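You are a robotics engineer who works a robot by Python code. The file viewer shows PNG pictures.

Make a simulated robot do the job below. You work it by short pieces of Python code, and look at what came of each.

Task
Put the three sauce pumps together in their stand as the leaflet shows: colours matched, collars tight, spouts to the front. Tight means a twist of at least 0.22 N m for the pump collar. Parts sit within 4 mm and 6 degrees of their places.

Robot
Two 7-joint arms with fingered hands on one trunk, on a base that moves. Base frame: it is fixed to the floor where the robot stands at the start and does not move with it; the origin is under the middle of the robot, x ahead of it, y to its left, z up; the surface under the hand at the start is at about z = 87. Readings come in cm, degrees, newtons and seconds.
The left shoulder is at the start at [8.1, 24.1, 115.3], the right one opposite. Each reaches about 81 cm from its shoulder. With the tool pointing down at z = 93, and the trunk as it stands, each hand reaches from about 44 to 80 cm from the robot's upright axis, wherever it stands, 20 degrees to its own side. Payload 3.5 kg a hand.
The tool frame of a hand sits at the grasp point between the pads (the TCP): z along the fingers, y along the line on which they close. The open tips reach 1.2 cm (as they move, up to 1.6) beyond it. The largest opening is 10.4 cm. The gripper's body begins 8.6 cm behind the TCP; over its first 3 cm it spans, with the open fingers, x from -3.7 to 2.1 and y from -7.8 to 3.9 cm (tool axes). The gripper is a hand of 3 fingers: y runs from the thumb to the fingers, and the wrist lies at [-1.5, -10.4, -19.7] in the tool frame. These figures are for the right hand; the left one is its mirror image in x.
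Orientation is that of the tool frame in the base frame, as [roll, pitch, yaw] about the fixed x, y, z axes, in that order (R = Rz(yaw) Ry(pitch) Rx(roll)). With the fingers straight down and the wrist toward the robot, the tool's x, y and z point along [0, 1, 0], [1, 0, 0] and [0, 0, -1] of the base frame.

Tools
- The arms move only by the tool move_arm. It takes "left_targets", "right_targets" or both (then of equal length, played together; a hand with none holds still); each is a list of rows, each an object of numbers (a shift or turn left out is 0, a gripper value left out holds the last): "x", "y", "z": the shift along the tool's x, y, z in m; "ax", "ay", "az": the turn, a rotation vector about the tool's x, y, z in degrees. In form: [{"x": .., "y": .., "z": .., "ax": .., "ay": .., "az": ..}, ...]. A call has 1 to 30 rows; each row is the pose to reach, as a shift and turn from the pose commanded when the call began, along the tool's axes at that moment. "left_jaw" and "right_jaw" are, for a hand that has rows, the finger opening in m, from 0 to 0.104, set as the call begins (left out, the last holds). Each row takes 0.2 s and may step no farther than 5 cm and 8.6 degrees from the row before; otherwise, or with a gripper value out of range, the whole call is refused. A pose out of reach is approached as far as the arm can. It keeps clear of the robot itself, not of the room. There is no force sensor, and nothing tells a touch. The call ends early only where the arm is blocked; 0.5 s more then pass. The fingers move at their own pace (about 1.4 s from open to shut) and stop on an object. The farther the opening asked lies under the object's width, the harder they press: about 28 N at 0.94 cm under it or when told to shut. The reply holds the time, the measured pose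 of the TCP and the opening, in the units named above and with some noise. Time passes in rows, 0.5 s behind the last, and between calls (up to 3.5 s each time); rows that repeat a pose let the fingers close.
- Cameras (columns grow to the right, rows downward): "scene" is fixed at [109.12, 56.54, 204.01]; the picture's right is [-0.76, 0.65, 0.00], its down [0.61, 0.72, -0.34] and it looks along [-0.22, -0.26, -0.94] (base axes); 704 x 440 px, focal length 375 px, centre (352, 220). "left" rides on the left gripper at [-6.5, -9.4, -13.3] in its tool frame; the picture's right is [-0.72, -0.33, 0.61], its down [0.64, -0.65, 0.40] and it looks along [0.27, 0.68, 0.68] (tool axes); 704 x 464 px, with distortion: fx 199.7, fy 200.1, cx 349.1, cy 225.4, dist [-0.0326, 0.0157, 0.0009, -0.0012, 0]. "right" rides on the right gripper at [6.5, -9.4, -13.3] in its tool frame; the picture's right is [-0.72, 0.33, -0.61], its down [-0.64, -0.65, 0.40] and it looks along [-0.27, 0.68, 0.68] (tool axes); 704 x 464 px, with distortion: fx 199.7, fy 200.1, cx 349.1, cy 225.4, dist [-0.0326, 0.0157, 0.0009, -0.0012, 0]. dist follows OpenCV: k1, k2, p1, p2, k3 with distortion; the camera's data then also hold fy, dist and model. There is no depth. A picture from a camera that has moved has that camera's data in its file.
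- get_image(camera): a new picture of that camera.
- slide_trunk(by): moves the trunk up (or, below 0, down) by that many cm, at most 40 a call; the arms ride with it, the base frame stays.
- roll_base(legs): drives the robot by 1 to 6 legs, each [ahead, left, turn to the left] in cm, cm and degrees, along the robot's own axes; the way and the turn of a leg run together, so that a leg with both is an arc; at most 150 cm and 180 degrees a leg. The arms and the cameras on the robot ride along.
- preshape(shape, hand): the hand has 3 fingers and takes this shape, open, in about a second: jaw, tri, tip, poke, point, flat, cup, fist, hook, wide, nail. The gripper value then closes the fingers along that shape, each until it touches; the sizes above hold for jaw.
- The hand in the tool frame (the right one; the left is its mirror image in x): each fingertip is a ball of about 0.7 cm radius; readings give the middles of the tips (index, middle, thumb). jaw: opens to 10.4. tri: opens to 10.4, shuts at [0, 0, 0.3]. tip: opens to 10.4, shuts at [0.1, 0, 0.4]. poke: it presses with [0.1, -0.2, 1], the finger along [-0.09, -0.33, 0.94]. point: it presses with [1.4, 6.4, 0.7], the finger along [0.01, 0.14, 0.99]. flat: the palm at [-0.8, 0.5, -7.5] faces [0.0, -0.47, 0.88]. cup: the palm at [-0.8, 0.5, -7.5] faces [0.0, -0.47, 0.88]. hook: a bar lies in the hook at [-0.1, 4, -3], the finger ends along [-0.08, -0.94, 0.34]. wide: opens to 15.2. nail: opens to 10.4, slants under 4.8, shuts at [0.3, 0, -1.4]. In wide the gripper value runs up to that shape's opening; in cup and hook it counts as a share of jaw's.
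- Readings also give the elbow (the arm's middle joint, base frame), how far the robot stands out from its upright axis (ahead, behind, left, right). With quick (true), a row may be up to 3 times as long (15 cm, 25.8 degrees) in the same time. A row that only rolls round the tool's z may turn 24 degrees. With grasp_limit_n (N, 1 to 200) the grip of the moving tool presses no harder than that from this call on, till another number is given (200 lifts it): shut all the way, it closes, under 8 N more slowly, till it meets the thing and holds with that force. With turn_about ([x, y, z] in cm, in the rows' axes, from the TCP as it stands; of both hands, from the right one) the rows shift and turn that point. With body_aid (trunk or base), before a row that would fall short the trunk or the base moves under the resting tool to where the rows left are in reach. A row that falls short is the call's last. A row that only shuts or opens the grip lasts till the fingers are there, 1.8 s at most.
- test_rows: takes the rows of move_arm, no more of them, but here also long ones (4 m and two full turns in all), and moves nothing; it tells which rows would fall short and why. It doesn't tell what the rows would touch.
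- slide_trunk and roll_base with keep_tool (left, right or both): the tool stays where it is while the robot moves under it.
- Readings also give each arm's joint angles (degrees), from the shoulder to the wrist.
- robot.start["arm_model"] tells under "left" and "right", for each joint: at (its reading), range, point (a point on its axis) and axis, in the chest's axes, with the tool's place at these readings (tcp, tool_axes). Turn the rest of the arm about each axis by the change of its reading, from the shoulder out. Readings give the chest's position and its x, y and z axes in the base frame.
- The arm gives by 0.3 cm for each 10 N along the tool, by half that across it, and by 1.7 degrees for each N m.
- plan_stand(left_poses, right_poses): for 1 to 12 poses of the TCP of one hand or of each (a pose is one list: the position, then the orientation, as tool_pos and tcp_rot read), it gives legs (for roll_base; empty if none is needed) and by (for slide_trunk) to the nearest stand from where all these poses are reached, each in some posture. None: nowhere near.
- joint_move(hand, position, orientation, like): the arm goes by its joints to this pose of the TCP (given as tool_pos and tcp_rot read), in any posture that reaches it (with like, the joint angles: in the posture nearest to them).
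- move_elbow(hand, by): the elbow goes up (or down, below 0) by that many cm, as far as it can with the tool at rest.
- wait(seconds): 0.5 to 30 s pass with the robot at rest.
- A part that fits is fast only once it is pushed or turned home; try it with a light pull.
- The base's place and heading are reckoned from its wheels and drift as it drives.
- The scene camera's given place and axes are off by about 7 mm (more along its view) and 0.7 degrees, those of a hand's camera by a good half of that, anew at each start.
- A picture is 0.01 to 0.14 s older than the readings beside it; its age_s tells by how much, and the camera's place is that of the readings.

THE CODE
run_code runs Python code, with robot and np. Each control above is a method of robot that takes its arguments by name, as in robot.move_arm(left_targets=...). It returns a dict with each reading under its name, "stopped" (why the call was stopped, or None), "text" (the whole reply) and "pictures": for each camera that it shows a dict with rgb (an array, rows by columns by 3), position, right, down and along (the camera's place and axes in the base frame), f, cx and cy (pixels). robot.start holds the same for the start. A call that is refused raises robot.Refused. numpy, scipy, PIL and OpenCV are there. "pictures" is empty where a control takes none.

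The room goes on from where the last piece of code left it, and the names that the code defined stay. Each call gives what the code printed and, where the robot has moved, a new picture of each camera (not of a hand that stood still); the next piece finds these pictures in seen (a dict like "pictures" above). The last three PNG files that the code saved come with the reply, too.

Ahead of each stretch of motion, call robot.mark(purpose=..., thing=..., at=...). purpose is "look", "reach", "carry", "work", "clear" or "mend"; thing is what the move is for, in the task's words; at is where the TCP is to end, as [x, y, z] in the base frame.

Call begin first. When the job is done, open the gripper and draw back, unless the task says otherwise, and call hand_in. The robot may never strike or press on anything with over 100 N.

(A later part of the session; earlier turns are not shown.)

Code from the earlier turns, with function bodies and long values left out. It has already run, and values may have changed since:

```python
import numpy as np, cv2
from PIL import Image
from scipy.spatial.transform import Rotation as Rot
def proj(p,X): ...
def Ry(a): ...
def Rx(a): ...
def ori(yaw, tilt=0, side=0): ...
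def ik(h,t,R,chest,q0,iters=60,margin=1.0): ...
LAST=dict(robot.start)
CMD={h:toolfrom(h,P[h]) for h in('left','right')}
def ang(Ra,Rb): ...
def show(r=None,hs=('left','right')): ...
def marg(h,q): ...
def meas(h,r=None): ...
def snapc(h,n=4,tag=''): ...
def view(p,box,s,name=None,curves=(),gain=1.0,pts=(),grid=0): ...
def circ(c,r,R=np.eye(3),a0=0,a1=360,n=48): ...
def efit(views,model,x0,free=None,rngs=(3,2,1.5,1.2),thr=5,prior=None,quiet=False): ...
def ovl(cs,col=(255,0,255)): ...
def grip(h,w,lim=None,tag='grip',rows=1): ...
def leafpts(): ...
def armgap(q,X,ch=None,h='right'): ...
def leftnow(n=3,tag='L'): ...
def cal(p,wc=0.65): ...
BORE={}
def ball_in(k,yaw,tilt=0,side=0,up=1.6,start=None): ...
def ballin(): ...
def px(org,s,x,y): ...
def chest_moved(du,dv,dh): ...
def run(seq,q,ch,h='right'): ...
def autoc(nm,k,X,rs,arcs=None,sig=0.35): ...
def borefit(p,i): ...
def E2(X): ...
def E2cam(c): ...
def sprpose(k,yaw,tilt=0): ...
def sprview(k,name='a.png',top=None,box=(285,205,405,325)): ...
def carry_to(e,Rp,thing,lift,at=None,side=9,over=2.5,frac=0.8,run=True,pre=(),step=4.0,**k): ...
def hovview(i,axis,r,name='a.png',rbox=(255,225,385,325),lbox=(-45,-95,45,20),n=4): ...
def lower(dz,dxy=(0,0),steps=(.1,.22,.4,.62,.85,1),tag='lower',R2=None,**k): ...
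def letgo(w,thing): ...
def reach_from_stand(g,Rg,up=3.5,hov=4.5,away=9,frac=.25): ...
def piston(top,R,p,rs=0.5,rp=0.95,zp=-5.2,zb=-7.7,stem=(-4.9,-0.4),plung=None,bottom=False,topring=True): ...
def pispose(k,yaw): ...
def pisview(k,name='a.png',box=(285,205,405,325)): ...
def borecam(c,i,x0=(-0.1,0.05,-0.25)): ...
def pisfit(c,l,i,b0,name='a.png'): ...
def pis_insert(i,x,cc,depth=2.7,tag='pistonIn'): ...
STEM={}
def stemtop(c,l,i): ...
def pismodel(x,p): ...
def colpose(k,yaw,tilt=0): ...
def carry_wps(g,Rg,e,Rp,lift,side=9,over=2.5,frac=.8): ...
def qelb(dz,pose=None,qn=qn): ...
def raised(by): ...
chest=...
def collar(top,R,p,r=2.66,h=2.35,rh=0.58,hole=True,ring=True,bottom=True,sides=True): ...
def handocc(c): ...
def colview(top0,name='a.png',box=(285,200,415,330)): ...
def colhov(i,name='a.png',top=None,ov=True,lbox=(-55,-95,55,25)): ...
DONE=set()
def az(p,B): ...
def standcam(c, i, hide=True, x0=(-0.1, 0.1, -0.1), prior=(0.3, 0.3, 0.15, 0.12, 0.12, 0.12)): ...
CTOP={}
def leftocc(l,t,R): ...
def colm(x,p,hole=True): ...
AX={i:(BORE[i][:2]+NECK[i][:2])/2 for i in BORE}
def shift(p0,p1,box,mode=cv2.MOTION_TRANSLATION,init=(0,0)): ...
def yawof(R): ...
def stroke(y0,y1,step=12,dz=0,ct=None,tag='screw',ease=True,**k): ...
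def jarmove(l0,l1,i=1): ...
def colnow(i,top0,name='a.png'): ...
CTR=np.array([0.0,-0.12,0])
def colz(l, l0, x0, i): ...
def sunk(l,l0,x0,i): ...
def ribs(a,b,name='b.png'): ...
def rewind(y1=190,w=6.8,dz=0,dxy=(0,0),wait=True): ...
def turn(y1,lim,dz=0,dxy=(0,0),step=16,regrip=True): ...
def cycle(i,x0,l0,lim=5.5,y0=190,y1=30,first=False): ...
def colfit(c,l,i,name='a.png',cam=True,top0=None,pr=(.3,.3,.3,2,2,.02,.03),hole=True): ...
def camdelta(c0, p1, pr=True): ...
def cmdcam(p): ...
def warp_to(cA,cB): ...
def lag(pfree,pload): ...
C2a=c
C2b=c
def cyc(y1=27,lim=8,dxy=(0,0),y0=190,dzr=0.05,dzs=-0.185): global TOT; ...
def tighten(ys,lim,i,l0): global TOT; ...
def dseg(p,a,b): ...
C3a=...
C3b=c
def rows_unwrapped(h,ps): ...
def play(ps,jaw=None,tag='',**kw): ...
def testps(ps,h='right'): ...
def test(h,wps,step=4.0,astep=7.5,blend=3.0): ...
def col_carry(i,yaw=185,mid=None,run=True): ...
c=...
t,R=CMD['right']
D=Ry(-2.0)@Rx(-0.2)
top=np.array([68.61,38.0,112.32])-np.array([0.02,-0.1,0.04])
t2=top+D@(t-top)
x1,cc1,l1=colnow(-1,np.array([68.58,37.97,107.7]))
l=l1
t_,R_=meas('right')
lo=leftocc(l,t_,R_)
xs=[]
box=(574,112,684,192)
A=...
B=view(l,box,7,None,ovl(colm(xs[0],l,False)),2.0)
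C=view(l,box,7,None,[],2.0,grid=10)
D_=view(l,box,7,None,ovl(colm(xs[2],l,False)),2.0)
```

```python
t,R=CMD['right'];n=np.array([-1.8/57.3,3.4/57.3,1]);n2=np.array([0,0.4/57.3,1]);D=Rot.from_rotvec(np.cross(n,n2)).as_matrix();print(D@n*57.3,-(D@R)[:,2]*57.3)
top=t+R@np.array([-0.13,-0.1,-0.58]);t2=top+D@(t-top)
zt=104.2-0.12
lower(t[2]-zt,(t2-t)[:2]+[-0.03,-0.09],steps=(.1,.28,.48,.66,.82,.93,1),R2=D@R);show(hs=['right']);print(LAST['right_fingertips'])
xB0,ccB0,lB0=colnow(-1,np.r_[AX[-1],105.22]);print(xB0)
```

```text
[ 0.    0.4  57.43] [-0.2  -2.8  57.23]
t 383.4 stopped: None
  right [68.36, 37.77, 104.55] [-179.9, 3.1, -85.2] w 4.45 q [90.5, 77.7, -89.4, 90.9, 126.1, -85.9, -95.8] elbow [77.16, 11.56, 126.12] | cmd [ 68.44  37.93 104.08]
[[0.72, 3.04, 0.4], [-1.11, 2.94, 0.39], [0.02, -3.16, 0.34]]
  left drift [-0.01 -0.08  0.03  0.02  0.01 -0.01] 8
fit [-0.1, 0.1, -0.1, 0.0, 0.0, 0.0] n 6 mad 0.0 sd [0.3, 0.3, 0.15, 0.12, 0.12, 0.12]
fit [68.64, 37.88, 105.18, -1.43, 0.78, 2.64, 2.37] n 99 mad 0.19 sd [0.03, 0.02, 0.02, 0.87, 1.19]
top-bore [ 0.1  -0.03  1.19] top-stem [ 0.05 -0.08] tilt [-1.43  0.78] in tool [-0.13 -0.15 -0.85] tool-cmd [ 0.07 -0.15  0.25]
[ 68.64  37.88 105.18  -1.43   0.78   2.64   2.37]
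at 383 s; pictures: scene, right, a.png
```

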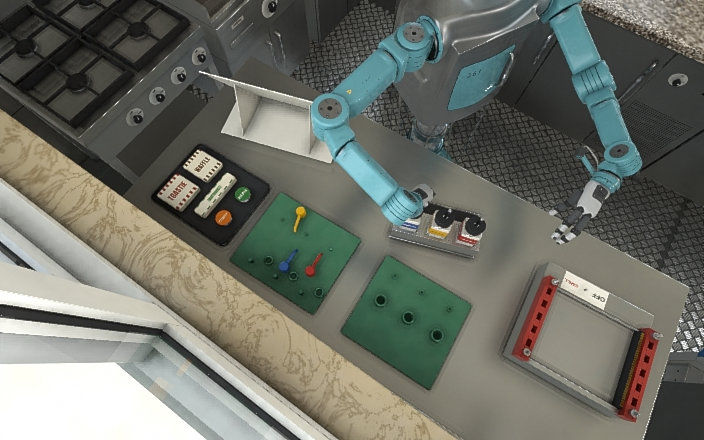

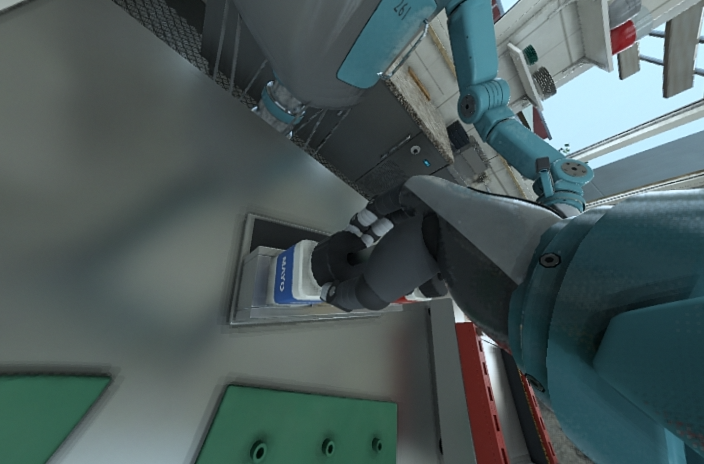

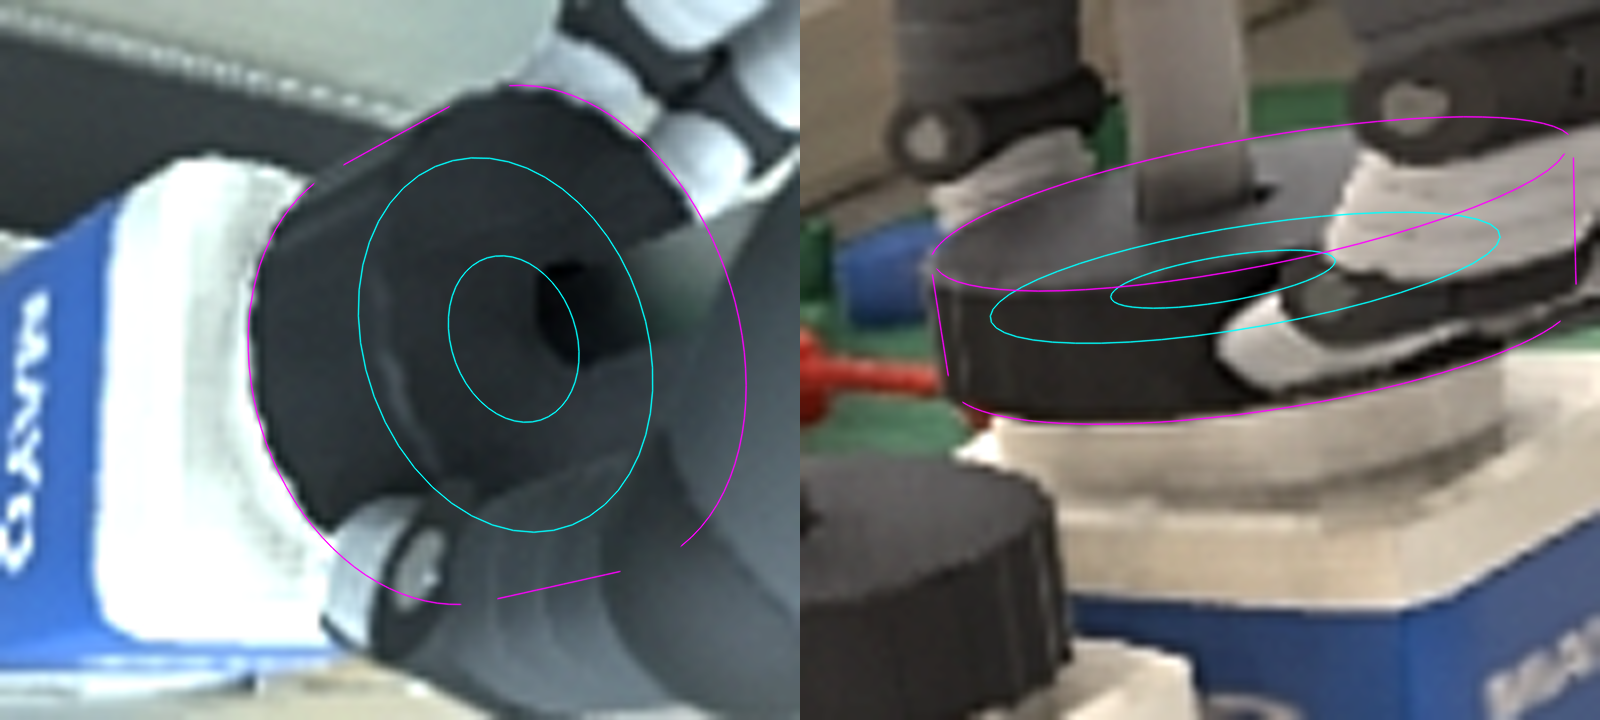

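```python
ps=stroke(185,27,12,ct=[-.09,-.13,0]);n=len(ps);ps=[(p[0]+np.array([-0.07,-0.03,0.0])*(j+1)/n,p[1]) for j,p in enumerate(ps)]
q=np.array(LAST['right_joint angles']);mm=[];gg=[]
for t_,R_ in ps:
    q,e,pts=ik('right',t_,R_,chest(),q);mm.append(marg('right',q).min());gg.append(armgap(q,leafpts()))
print(q.round(0),np.round(mm),np.round(gg,1))
if testps(ps) and min(gg)>3:
    robot.mark(purpose='work',thing='pump collar',at=[68.5,37.95,103.5])
    play({'right':ps},tag='screw');show(hs=['right']);print(LAST['right_fingertips']);TOT=158
    x,cc,l=colnow(-1,xB0[:3]-[0,0,.12]);print(jarmove(lB0,l,-1));print('sunk',sunk(l,lB0,xB0,-1))
```

```text
[  88.   78.  -90.  133.   51. -100.  105.] [33. 39. 42. 37. 32. 27. 22. 18. 14. 11.  9.  8.  8. 10. 11.] [9.8 9.3 9.  8.8 8.6 8.5 8.4 8.4 8.4 8.5 8.7 8.9 9.1 9.6 9.9]
15 every row is in reach
t 386.9 stopped: None
  right [68.41, 38.06, 104.38] [-179.5, 2.3, 117.1] w 4.48 q [86.7, 78.1, -87.3, 133.2, 50.7, -99.8, 104.2] elbow [77.06, 11.07, 125.53] | cmd [ 68.56  38.14 104.08]
[[0.72, 3.04, 0.4], [-1.11, 2.94, 0.39], [0.02, -3.16, 0.34]]
  left drift [-0.   -0.07  0.04 -0.    0.01 -0.02] 8
fit [0.0, 0.03, -0.35, -0.49, 0.01, 0.03] n 67 mad 0.22 sd [0.05, 0.07, 0.08, 0.3, 0.12, 0.12]
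fit [68.52, 38.13, 105.19, 0.31, 0.17, 2.64, 2.37] n 130 mad 0.14 sd [0.02, 0.01, 0.02, 0.46, 0.51]
top-bore [-0.02  0.22  1.19] top-stem [-0.07  0.17] tilt [0.31 0.17] in tool [-0.11 -0.04 -0.66] tool-cmd [-0.04  0.08  0.44]
{'jar': array([-0.57, -0.07]), 'stand': array([0.14, 0.14]), 'standR': array([0.12, 0.18]), 'bg': array([0.04, 0.05])}
sunk 0.111
at 387 s; pictures: scene, right, a.png
```

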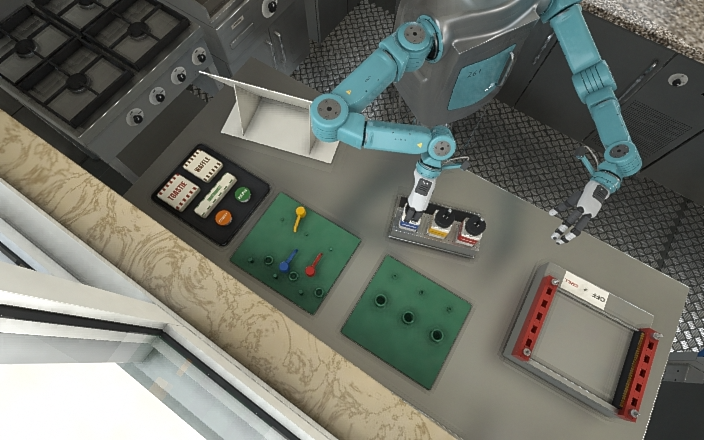

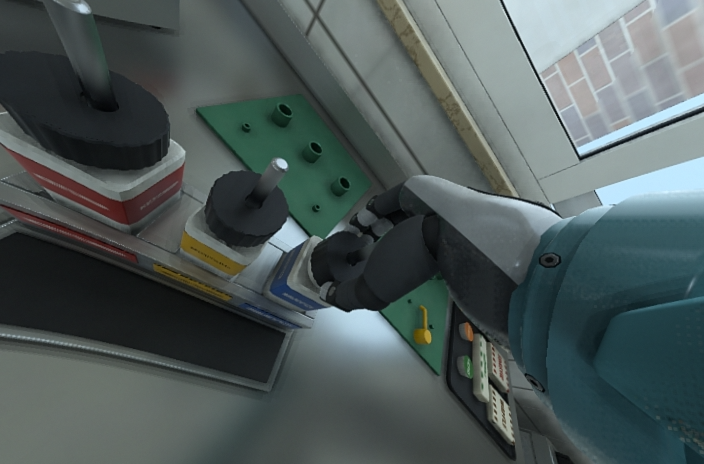

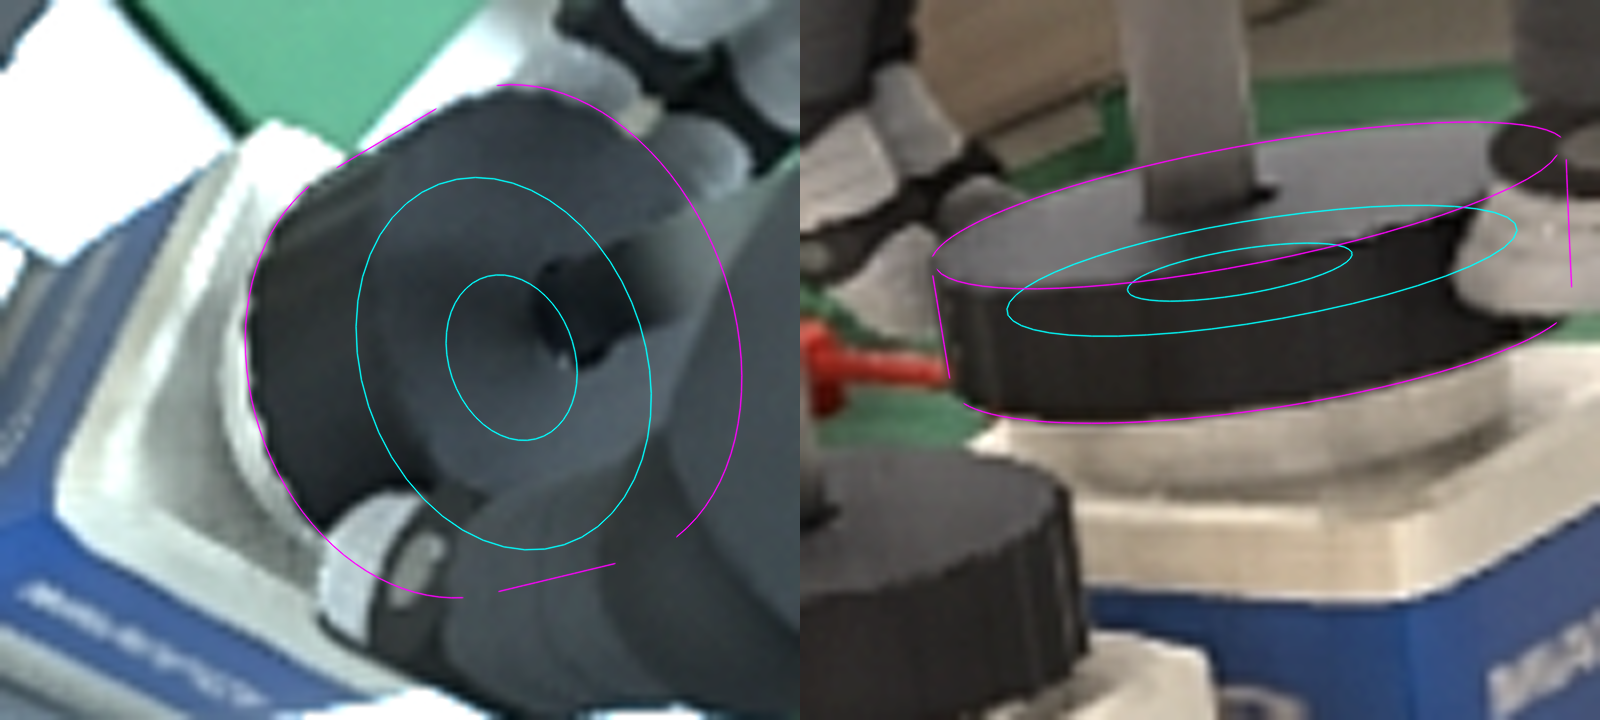

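```python
t,R=CMD['right'];Rl=ori(27);dR=Rot.from_matrix(R.T@Rl).as_rotvec()
ps=stroke(27,190,21,ct=CTR,dz=0.14);n=len(ps)
ps=[(p[0]+np.array([0,-0.11,0])*(j+1)/n,p[1]@Rot.from_rotvec(dR*(j+1)/n).as_matrix()) for j,p in enumerate(ps)]
print(ang(ps[-1][1],ori(190)));ps[-1]=(ps[-1][0],ori(190))
# a row that also tilts may turn 8.6 degrees at most, so the first rows level the hand and the rest only roll
ps2=[(t,R),(t+[0,-0.05,0.05],ori(34))];CM=CMD['right'];CMD['right']=ps2[-1]
rest=stroke(34,190,22,ct=CTR,dz=0.09);n=len(rest);rest=[(p[0]+np.array([0,-0.06,0])*(j+1)/n,p[1]) for j,p in enumerate(rest)];CMD['right']=CM
r=play({'right':ps2+rest},{'right':6.8},'rewind');print(CMD['right'][0])
if not r['stopped']:
    turn(27,8,dz=-0.185);TOT+=163;l=leftnow(3);j=jarmove(lB0,l,-1);print(TOT,j)
    if np.abs(j['standR']).max()<1.8:
        cyc();x,cc,l=colnow(-1,xB0[:3]-[0,0,.36]);print(TOT,jarmove(lB0,l,-1))
show(hs=['right'])
```

```text
2.5952239908249273e-15
[ 68.35  37.94 104.22]
grip 4.65 [[0.62, 2.99, 0.4], [-1.09, 2.9, 0.43], [0.05, -3.37, 0.27]]
end  4.6 [[0.6, 2.84, 0.5], [-1.07, 2.83, 0.35], [0.14, -3.28, 0.33]] [-0.07 -0.13  0.14] 0.1
  left drift [ 0.01 -0.03  0.04  0.03  0.02  0.  ] 8
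321 {'jar': array([ 1.78, -0.58]), 'stand': array([0.83, 0.19]), 'standR': array([1.21, 0.15]), 'bg': array([ 0.19, -0.06])}
grip 4.72 [[0.57, 2.96, 0.38], [-1.08, 2.85, 0.45], [-0.02, -3.24, 0.31]]
end  4.66 [[0.57, 2.96, 0.38], [-1.1, 2.9, 0.33], [0.08, -3.34, 0.31]] [ 0.07  0.02 -0.02] -0.0
  left drift [ 0.02 -0.02 -0.01  0.    0.02  0.02] 8
fit [0.06, 0.14, -0.16, -1.04, 0.02, 0.55] n 81 mad 0.25 sd [0.06, 0.08, 0.09, 0.36, 0.12, 0.23]
fit [68.43, 37.95, 104.92, 0.74, 0.85, 2.64, 2.37] n 131 mad 0.22 sd [0.03, 0.02, 0.02, 0.57, 0.62]
top-bore [-0.11  0.04  0.93] top-stem [-0.16 -0.01] tilt [0.74 0.85] in tool [-0.   -0.08 -0.88] tool-cmd [-0.07 -0.01  0.14]
484 {'jar': array([ 2.52, -0.89]), 'stand': array([1.01, 0.01]), 'standR': array([ 1.49, -0.07]), 'bg': array([ 0.22, -0.27])}
t 403.0 stopped: None
  right [68.64, 38.04, 103.88] [179.9, -0.4, 117.0] w 4.66 q [75.8, 79.9, -79.0, 134.3, 46.9, -97.2, 105.4] elbow [77.11, 9.6, 125.6] | cmd [ 68.57  38.02 103.9 ]
at 403 s; pictures: scene, right, a.png
```

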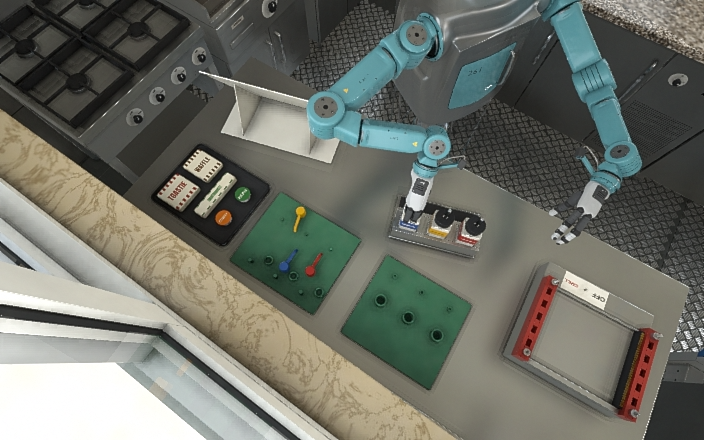

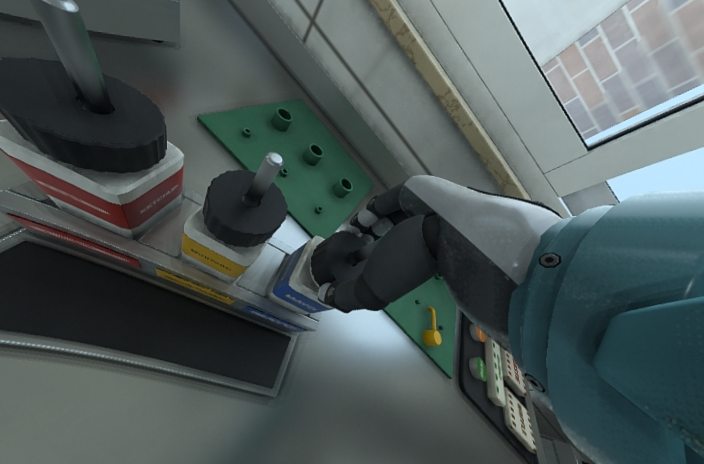

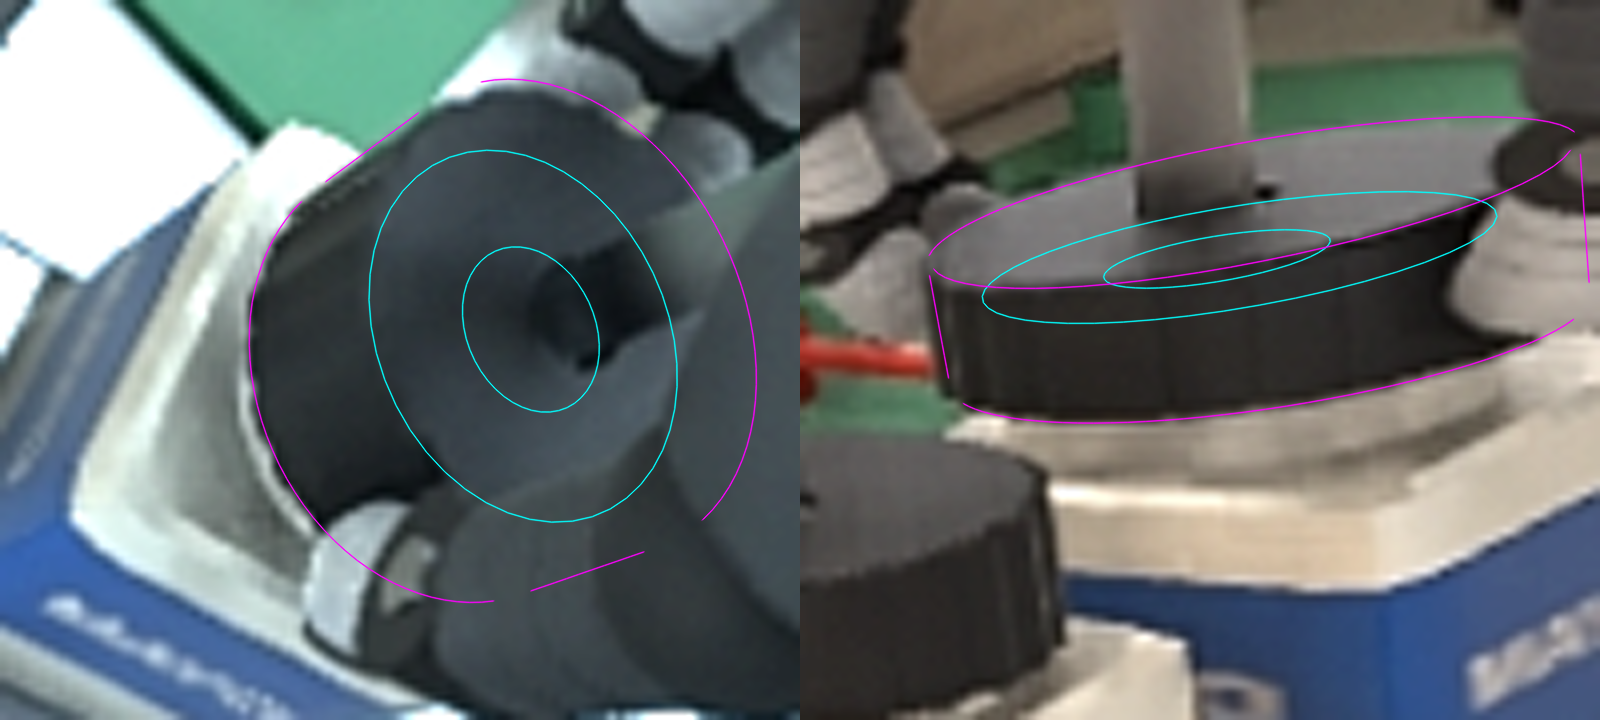

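```python
print(chest()[0],armgap(np.array(LAST['right_joint angles']),leafpts()))
for k in range(3):
    ok=cyc(dxy=(0.07,0.04) if k==0 else (0,0))
    l=leftnow(3);j=jarmove(lB0,l,-1);q=np.array(LAST['right_joint angles']);print(TOT,j,q,chest()[0],armgap(q,leafpts()).round(1))
    if not ok or np.abs(j['standR']).max()>3 or armgap(q,leafpts())<5: break
x,cc,l=colnow(-1,xB0[:3]-[0,0,TOT/1300]);show(hs=['right'])
```

```text
[ 22.97  10.06 127.69] 9.33390805930827
grip 4.88 [[0.71, 3.19, 0.41], [-1.13, 3.03, 0.4], [0.0, -3.49, 0.35]]
end  4.53 [[0.56, 2.89, 0.38], [-1.0, 2.76, 0.43], [-0.08, -3.34, 0.34]] [ 0.01 -0.11 -0.01] -0.0
  left drift [ 0.01 -0.05  0.06  0.05  0.03 -0.  ] 8
647 {'jar': array([ 1.14, -0.41]), 'stand': array([0.69, 0.26]), 'standR': array([0.96, 0.13]), 'bg': array([ 0.15, -0.05])} [ 80.3  80.  -82.9 134.7  47.5 -97.4 105.8] [ 23.01   9.97 127.27] 9.2
grip 4.61 [[0.65, 2.82, 0.37], [-1.1, 2.82, 0.32], [0.0, -3.3, 0.3]]
end  4.52 [[0.73, 2.88, 0.34], [-1.15, 2.64, 0.45], [-0.14, -3.3, 0.27]] [ 0.01 -0.11  0.01] 0.1
  left drift [ 0.   -0.03 -0.    0.02  0.   -0.  ] 8
810 {'jar': array([ 1.49, -0.64]), 'stand': array([ 0.72, -0.01]), 'standR': array([ 1.14, -0.08]), 'bg': array([ 0.16, -0.11])} [ 75.   79.7 -78.6 134.3  46.3 -97.3 105.4] [ 23.14   9.92 127.73] 9.3
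grip 4.83 [[0.61, 3.01, 0.44], [-1.12, 3.04, 0.43], [0.01, -3.32, 0.31]]
end  4.64 [[0.57, 2.91, 0.37], [-1.15, 2.87, 0.29], [0.01, -3.32, 0.31]] [-0.04 -0.03  0.08] 0.1
  left drift [ 0.03 -0.03 -0.01  0.02  0.01  0.  ] 8
973 {'jar': array([ 1.64, -0.71]), 'stand': array([0.8 , 0.08]), 'standR': array([ 1.31, -0.08]), 'bg': array([ 0.2 , -0.18])} [ 74.4  79.6 -78.3 134.2  46.2 -97.  105.6] [ 23.08   9.91 127.73] 9.2
  left drift [ 0.03 -0.03 -0.02  0.02  0.01  0.  ] 8
fit [0.18, -0.0, -0.22, -0.47, 0.0, 0.76] n 82 mad 0.2 sd [0.06, 0.07, 0.1, 0.37, 0.11, 0.24]
fit [68.5, 37.94, 104.49, 0.68, 1.34, 2.64, 2.37] n 132 mad 0.17 sd [0.04, 0.02, 0.03, 0.52, 0.61]
top-bore [-0.04  0.03  0.49] top-stem [-0.09 -0.02] tilt [0.68 1.34] in tool [-0.08  0.08 -0.75] tool-cmd [-0.24 -0.07  0.24]
t 426.1 stopped: None
  right [68.6, 38.03, 103.57] [-180.0, -0.4, 117.1] w 4.64 q [74.4, 79.6, -78.3, 134.2, 46.2, -97.0, 105.6] elbow [77.04, 9.53, 125.2] | cmd [ 68.64  38.06 103.49]
at 426 s; pictures: scene, right, a.png
```

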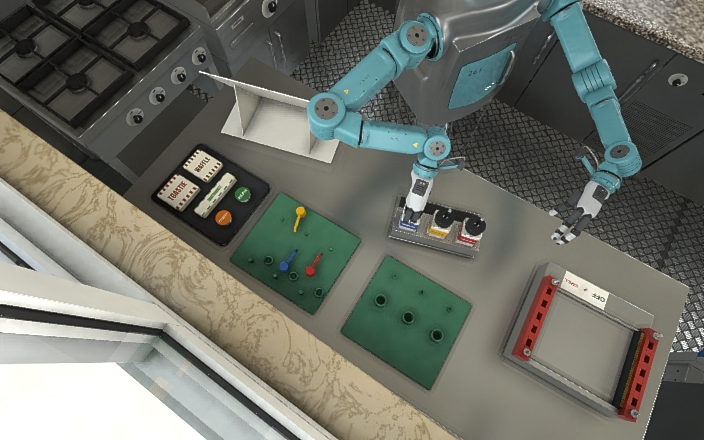

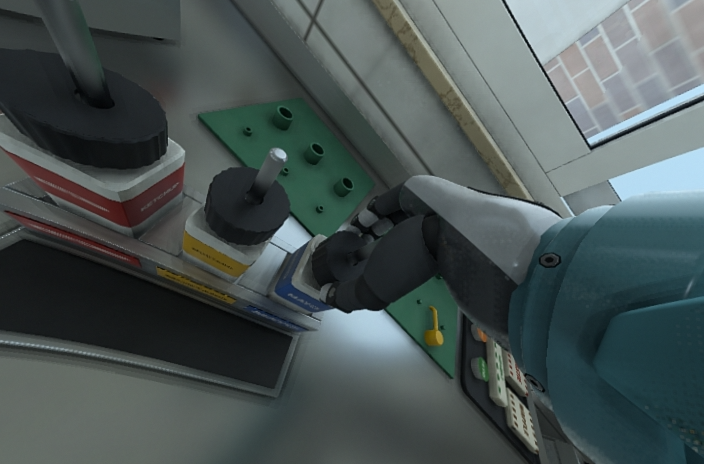

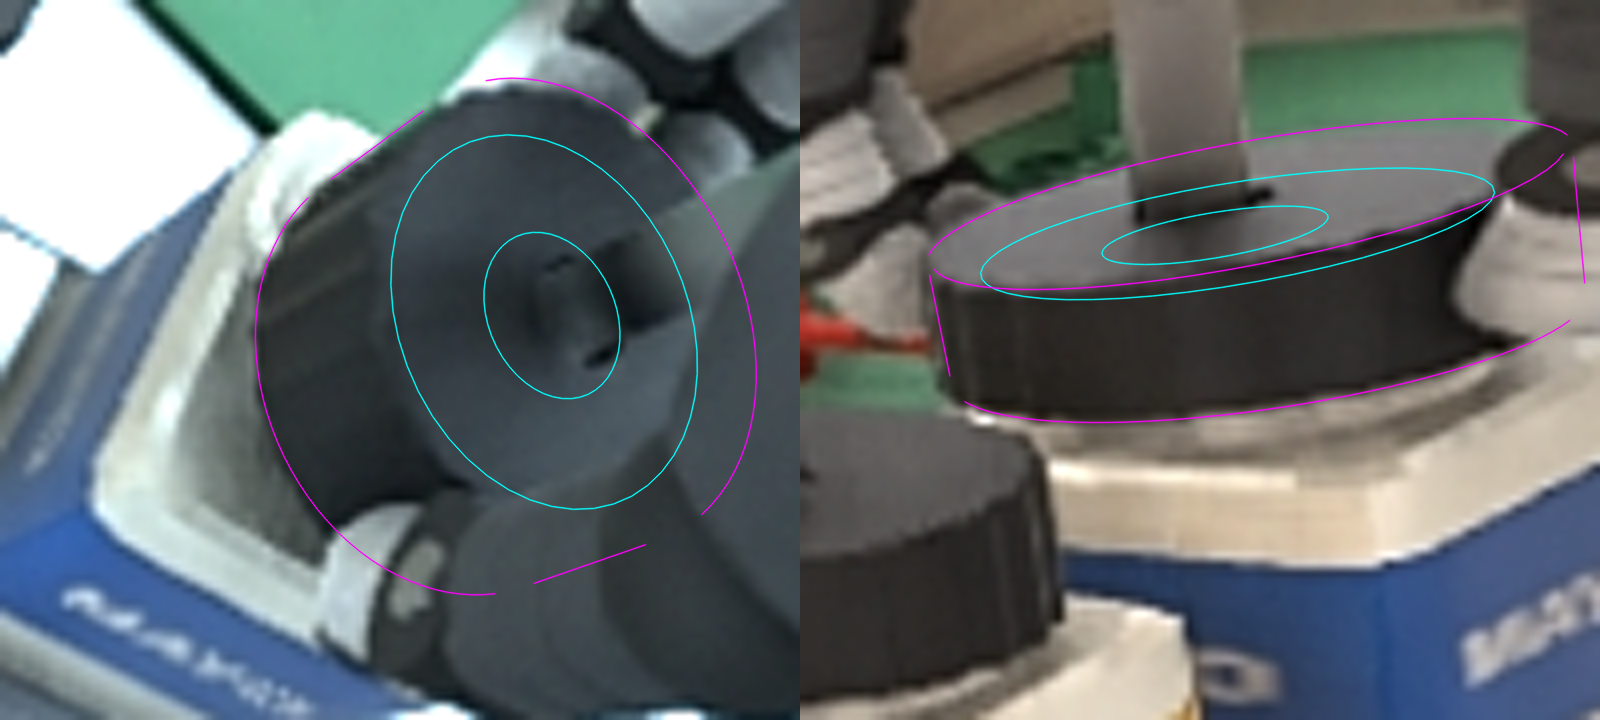

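```python
rewind(190,dz=0.03);grip('right',0,13);print(LAST['right_fingertips']);a0=snapc('right',6)
turn(46,13,dz=-0.13,regrip=False);TOT+=144;b0=snapc('right',6);ribs(a0,b0)
l=leftnow(3);print(TOT,jarmove(lB0,l,-1));show(hs=['right'])
```

```text
[[0.59, 2.93, 0.4], [-1.07, 2.78, 0.36], [0.01, -3.17, 0.36]]
end  4.37 [[0.61, 2.77, 0.35], [-1.07, 2.78, 0.36], [-0.44, -3.26, 0.36]] [-0.11  0.01  0.01] 0.4
  left drift [ 0.01 -0.03 -0.02  0.01  0.01 -0.  ] 8
1117 {'jar': array([ 1.37, -0.79]), 'stand': array([ 0.68, -0.16]), 'standR': array([ 1.04, -0.21]), 'bg': array([ 0.11, -0.2 ])}
t 433.6 stopped: None
  right [68.51, 38.1, 103.4] [179.5, -0.1, 136.4] w 4.37 q [66.7, 87.3, -72.3, 136.0, 44.3, -80.2, 87.3] elbow [77.29, 5.62, 126.49] | cmd [ 68.62  38.09 103.39]
at 434 s; pictures: scene, right, b.png
```

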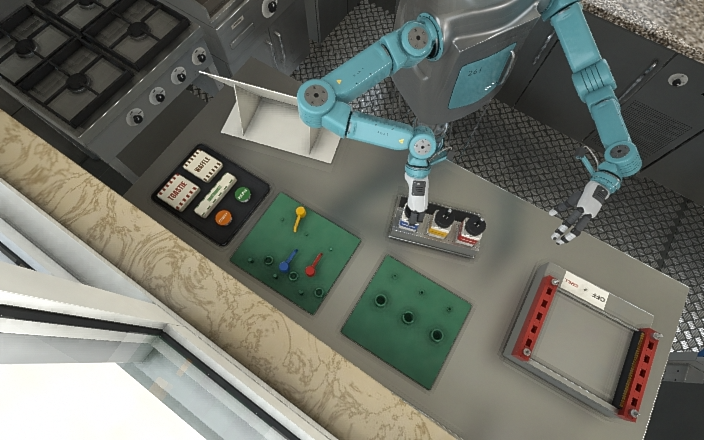

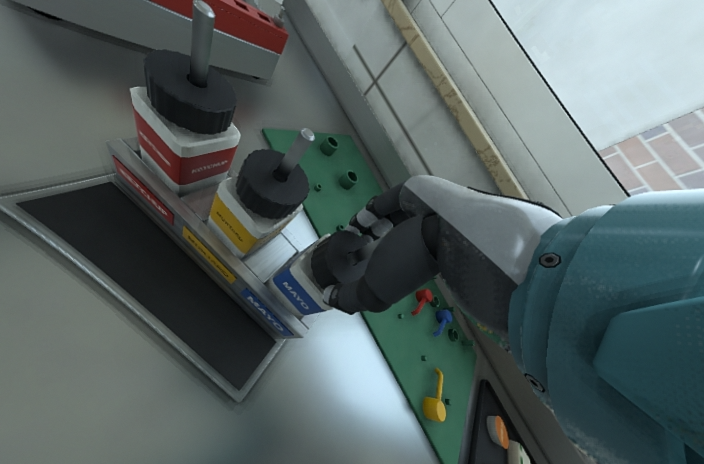

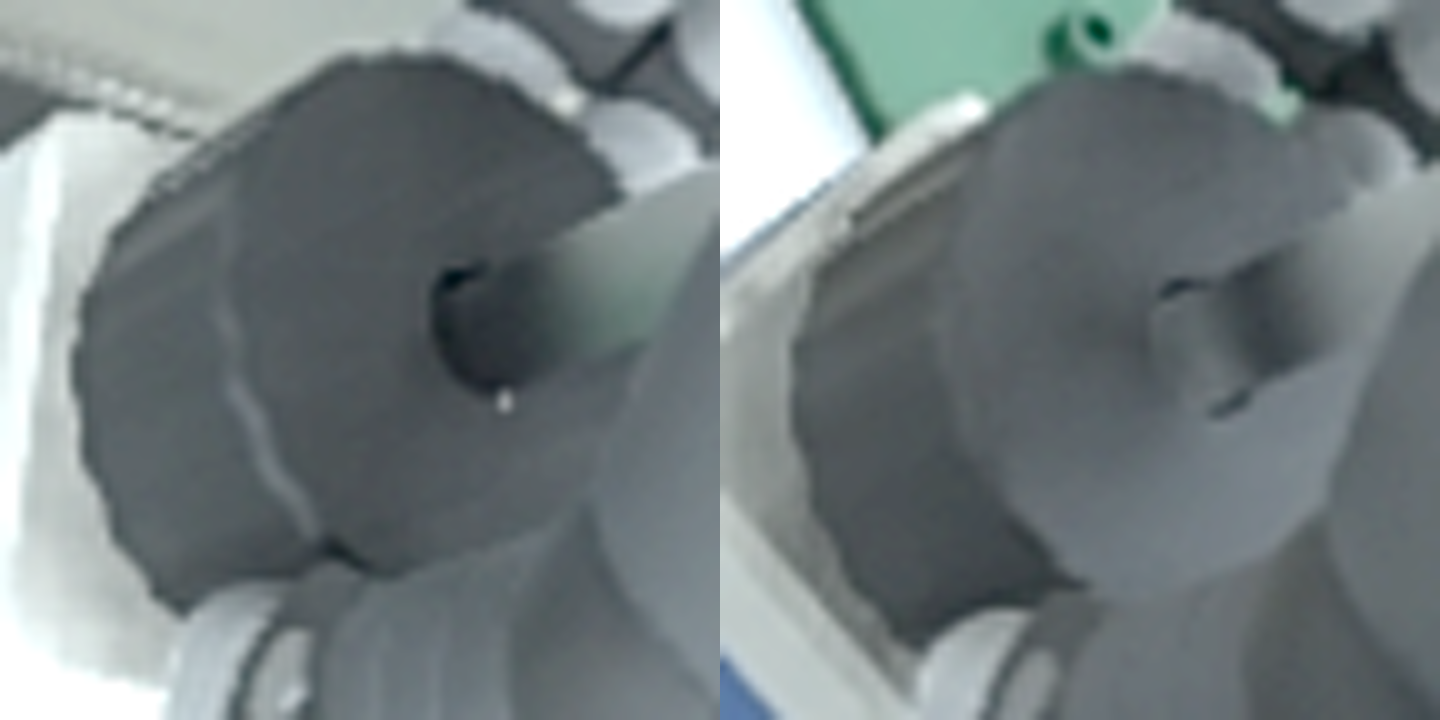

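```python
tighten([35],13,-1,lB0);b2=snapc('right',8);ribs(b0,b2);show(hs=['right'])
```

```text
end  4.37 [[0.61, 2.77, 0.35], [-1.07, 2.78, 0.36], [-0.27, -3.2, 0.34]] [-0.08 -0.    0.01] 0.8
  left drift [ 0.01 -0.02  0.    0.03  0.02  0.01] 8
1128 thumb x -0.27 lag 0.8 {'jar': array([ 1.95, -0.77]), 'stand': array([ 1.07, -0.08]), 'standR': array([ 1.49, -0.14]), 'bg': array([ 0.25, -0.2 ])}
t 434.5 stopped: None
  right [68.55, 38.07, 103.39] [179.6, -0.1, 125.8] w 4.37 q [66.9, 82.9, -71.4, 135.5, 44.3, -90.4, 97.0] elbow [77.09, 7.99, 125.04] | cmd [ 68.63  38.07 103.38]
at 435 s; pictures: scene, right, b.png
```

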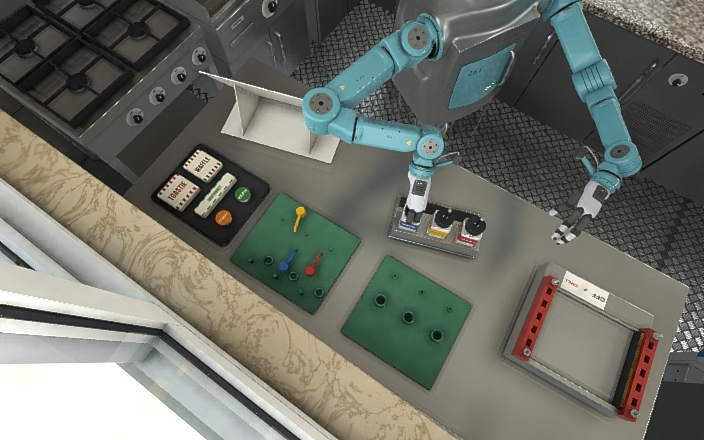

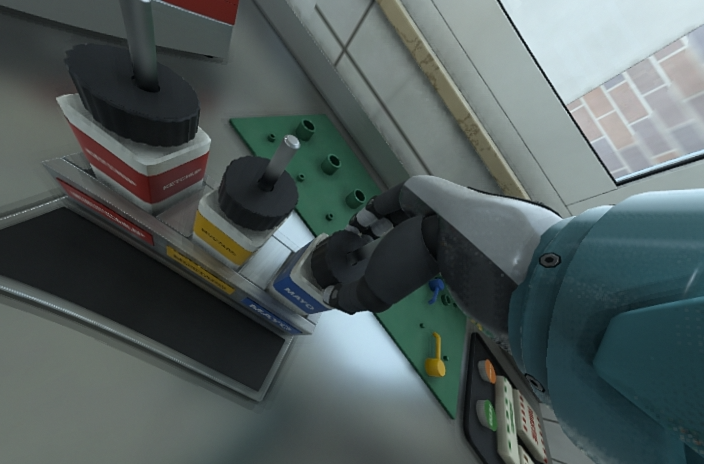

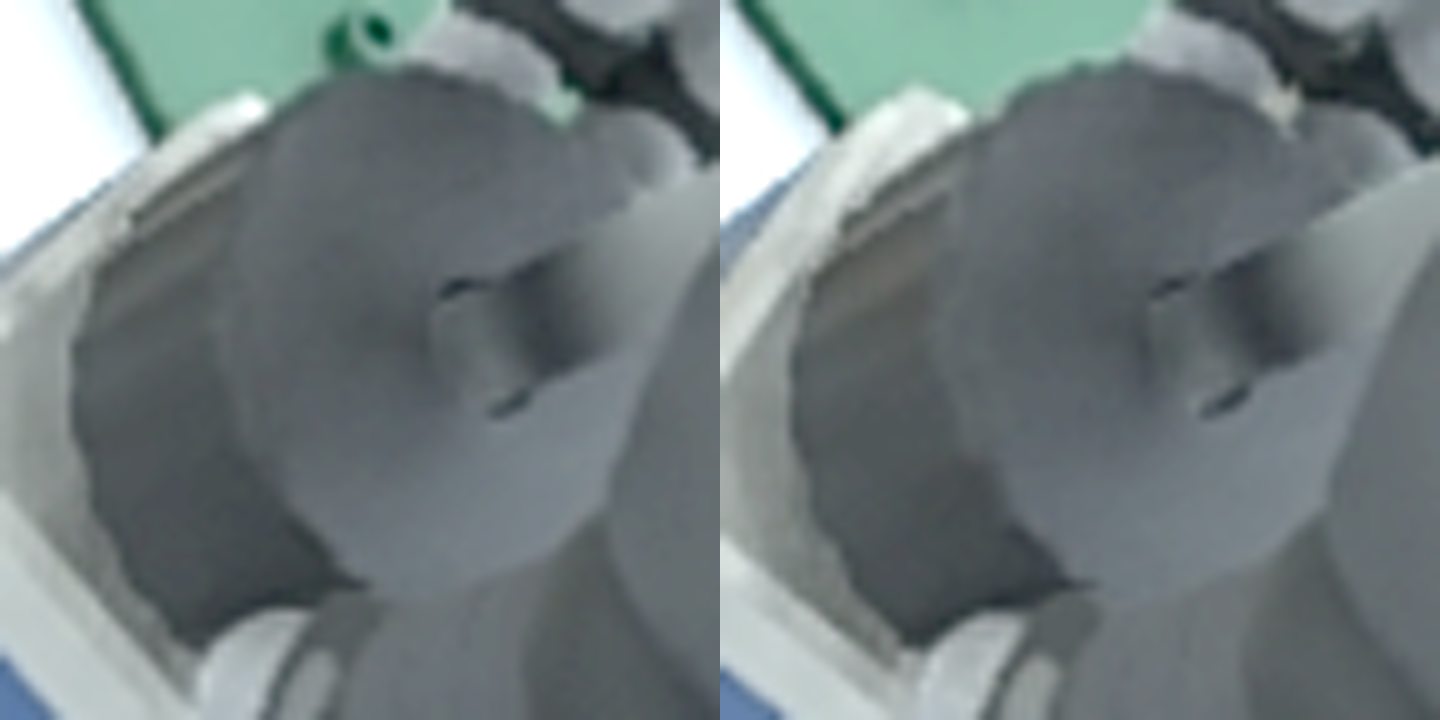

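```python
letgo(7.0,'pump collar');b3=snapc('right',8);camdelta(cal(b2),b3);show(hs=['right'])
x,cc,l=colnow(-1,np.r_[68.5,37.95,104.35]);print(x,jarmove(lB0,l,-1));lB1=l;cB1=cc
Image.fromarray(view(l,(470,90,704,390),4,None,[],1.3)).save('b.png')
```

```text
hand moved [ 0.07 -0.03  0.01] turned [-0.03  0.1  -0.75] sd yaw 0.006 n 206 -> twist held 0.44 N m
t 435.9 stopped: None
  right [68.58, 37.99, 103.44] [179.8, 0.0, 125.1] w 6.88 q [66.9, 82.6, -71.3, 135.3, 44.5, -91.0, 97.5] elbow [76.87, 8.33, 125.35] | cmd [ 68.63  38.07 103.38]
  left drift [ 0.03 -0.04  0.01  0.02  0.02 -0.01] 8
fit [-0.06, -0.11, -0.1, -0.03, 0.1, -0.02] n 77 mad 0.28 sd [0.06, 0.04, 0.04, 0.13, 0.22, 0.12]
fit [68.41, 38.08, 104.44, 0.41, 0.3, 2.64, 2.37] n 162 mad 0.21 sd [0.03, 0.01, 0.02, 0.38, 0.47]
top-bore [-0.13  0.17  0.44] top-stem [-0.18  0.12] tilt [0.41 0.3 ] in tool [ 0.08 -0.27 -0.92] tool-cmd [0.05 0.1  0.14]
[ 68.41  38.08 104.44   0.41   0.3    2.64   2.37] {'jar': array([ 1.44, -0.55]), 'stand': array([0.7 , 0.13]), 'standR': array([1.07, 0.02]), 'bg': array([ 0.15, -0.11])}
at 436 s; pictures: scene, right, a.png, b.png
```

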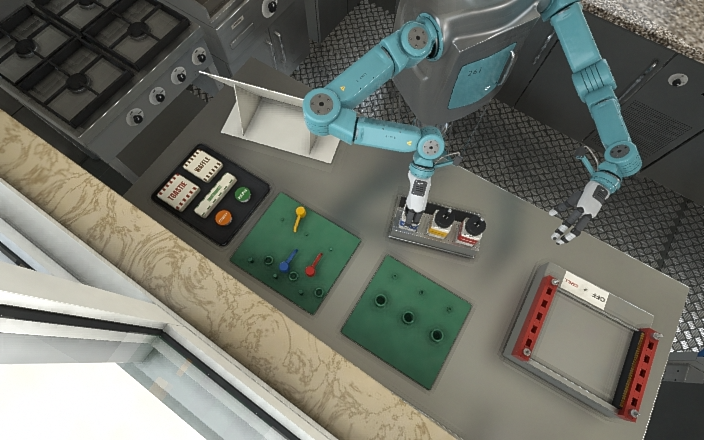

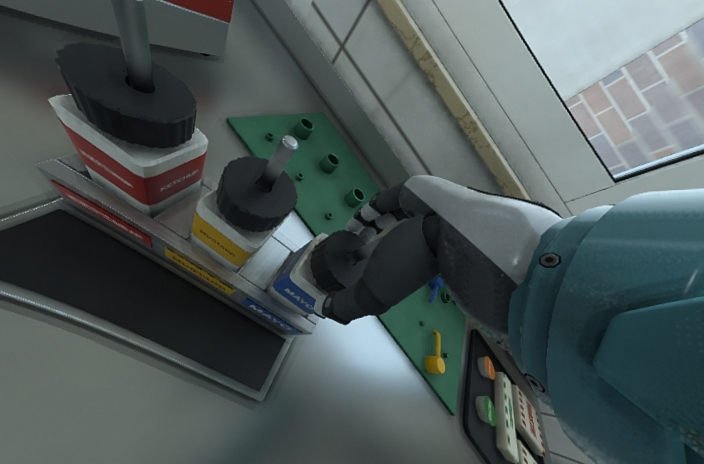

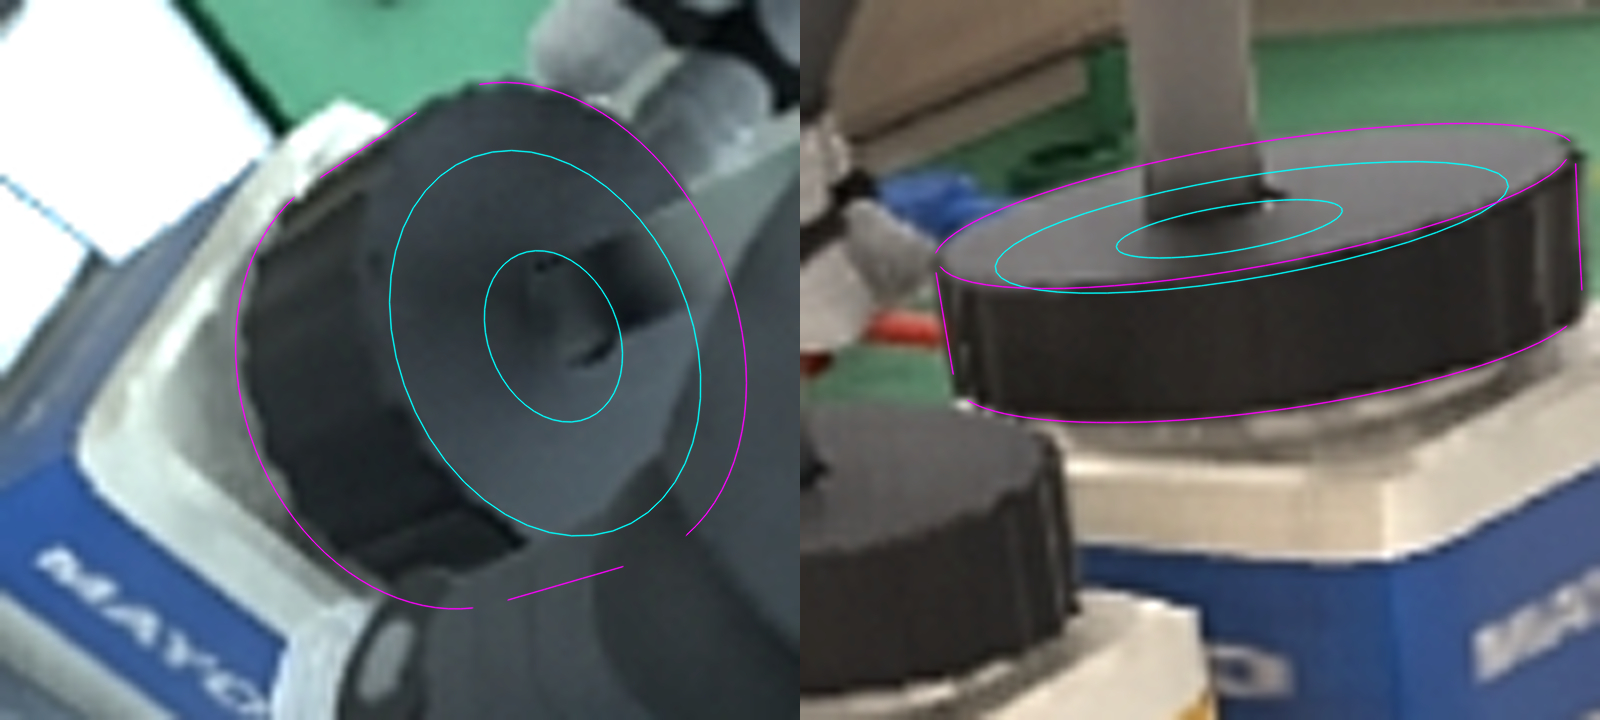

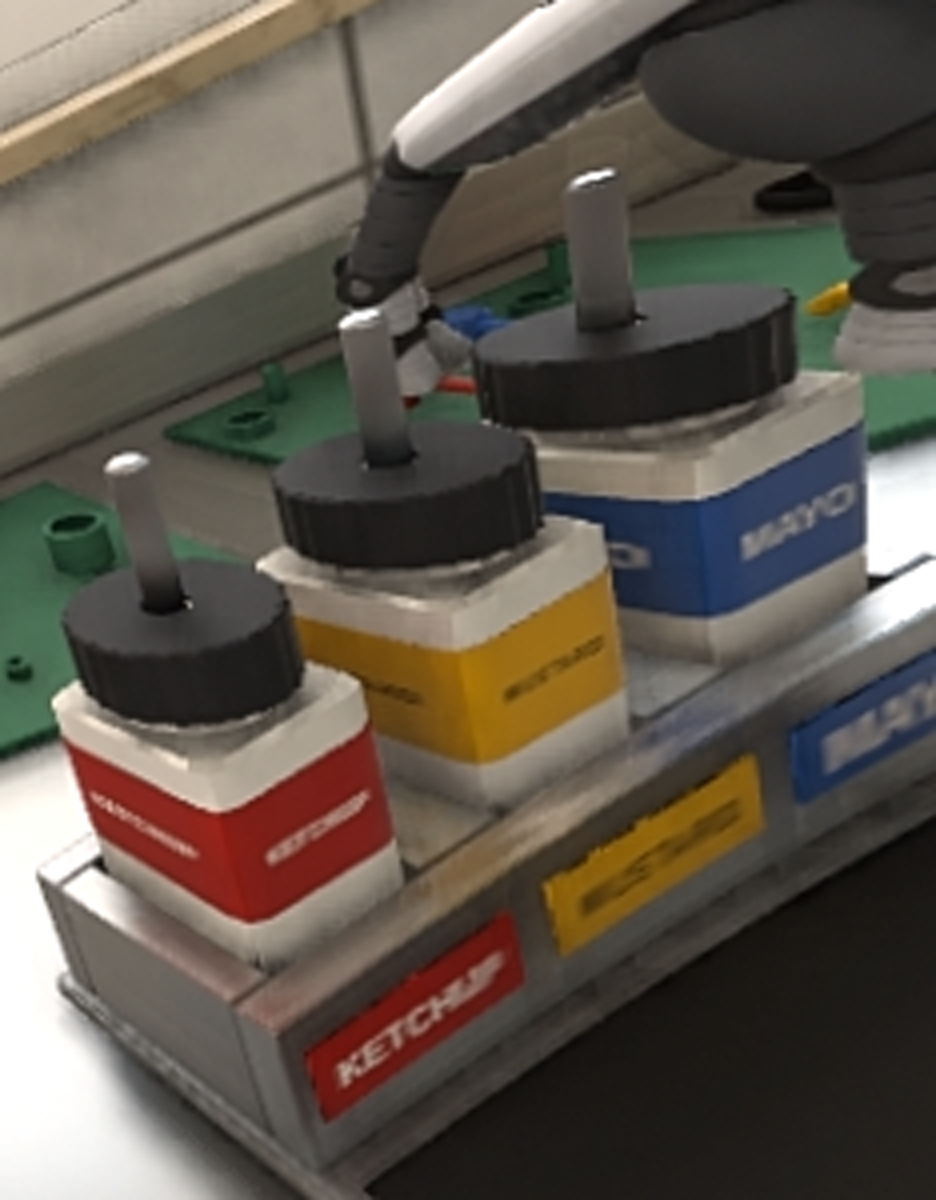

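```python
DONE.add(-1);CTOP[-1]=np.array([68.46,37.98,104.37])
ims=[view(C3a,(0,110,180,300),4,None,[],1.6,grid=20),view(C3b,(0,85,180,275),4,None,[],1.6,grid=20)]
r1=np.hstack(ims)
ims=[view(C2a,(320,300,410,395),8,None,[],1.5,grid=10),view(C2b,(335,295,425,390),8,None,[],1.5,grid=10)]
r2=np.hstack(ims)
Image.fromarray(np.vstack([r1,r2])).save('a.png')
```

```text
at 436 s; pictures: a.png
```

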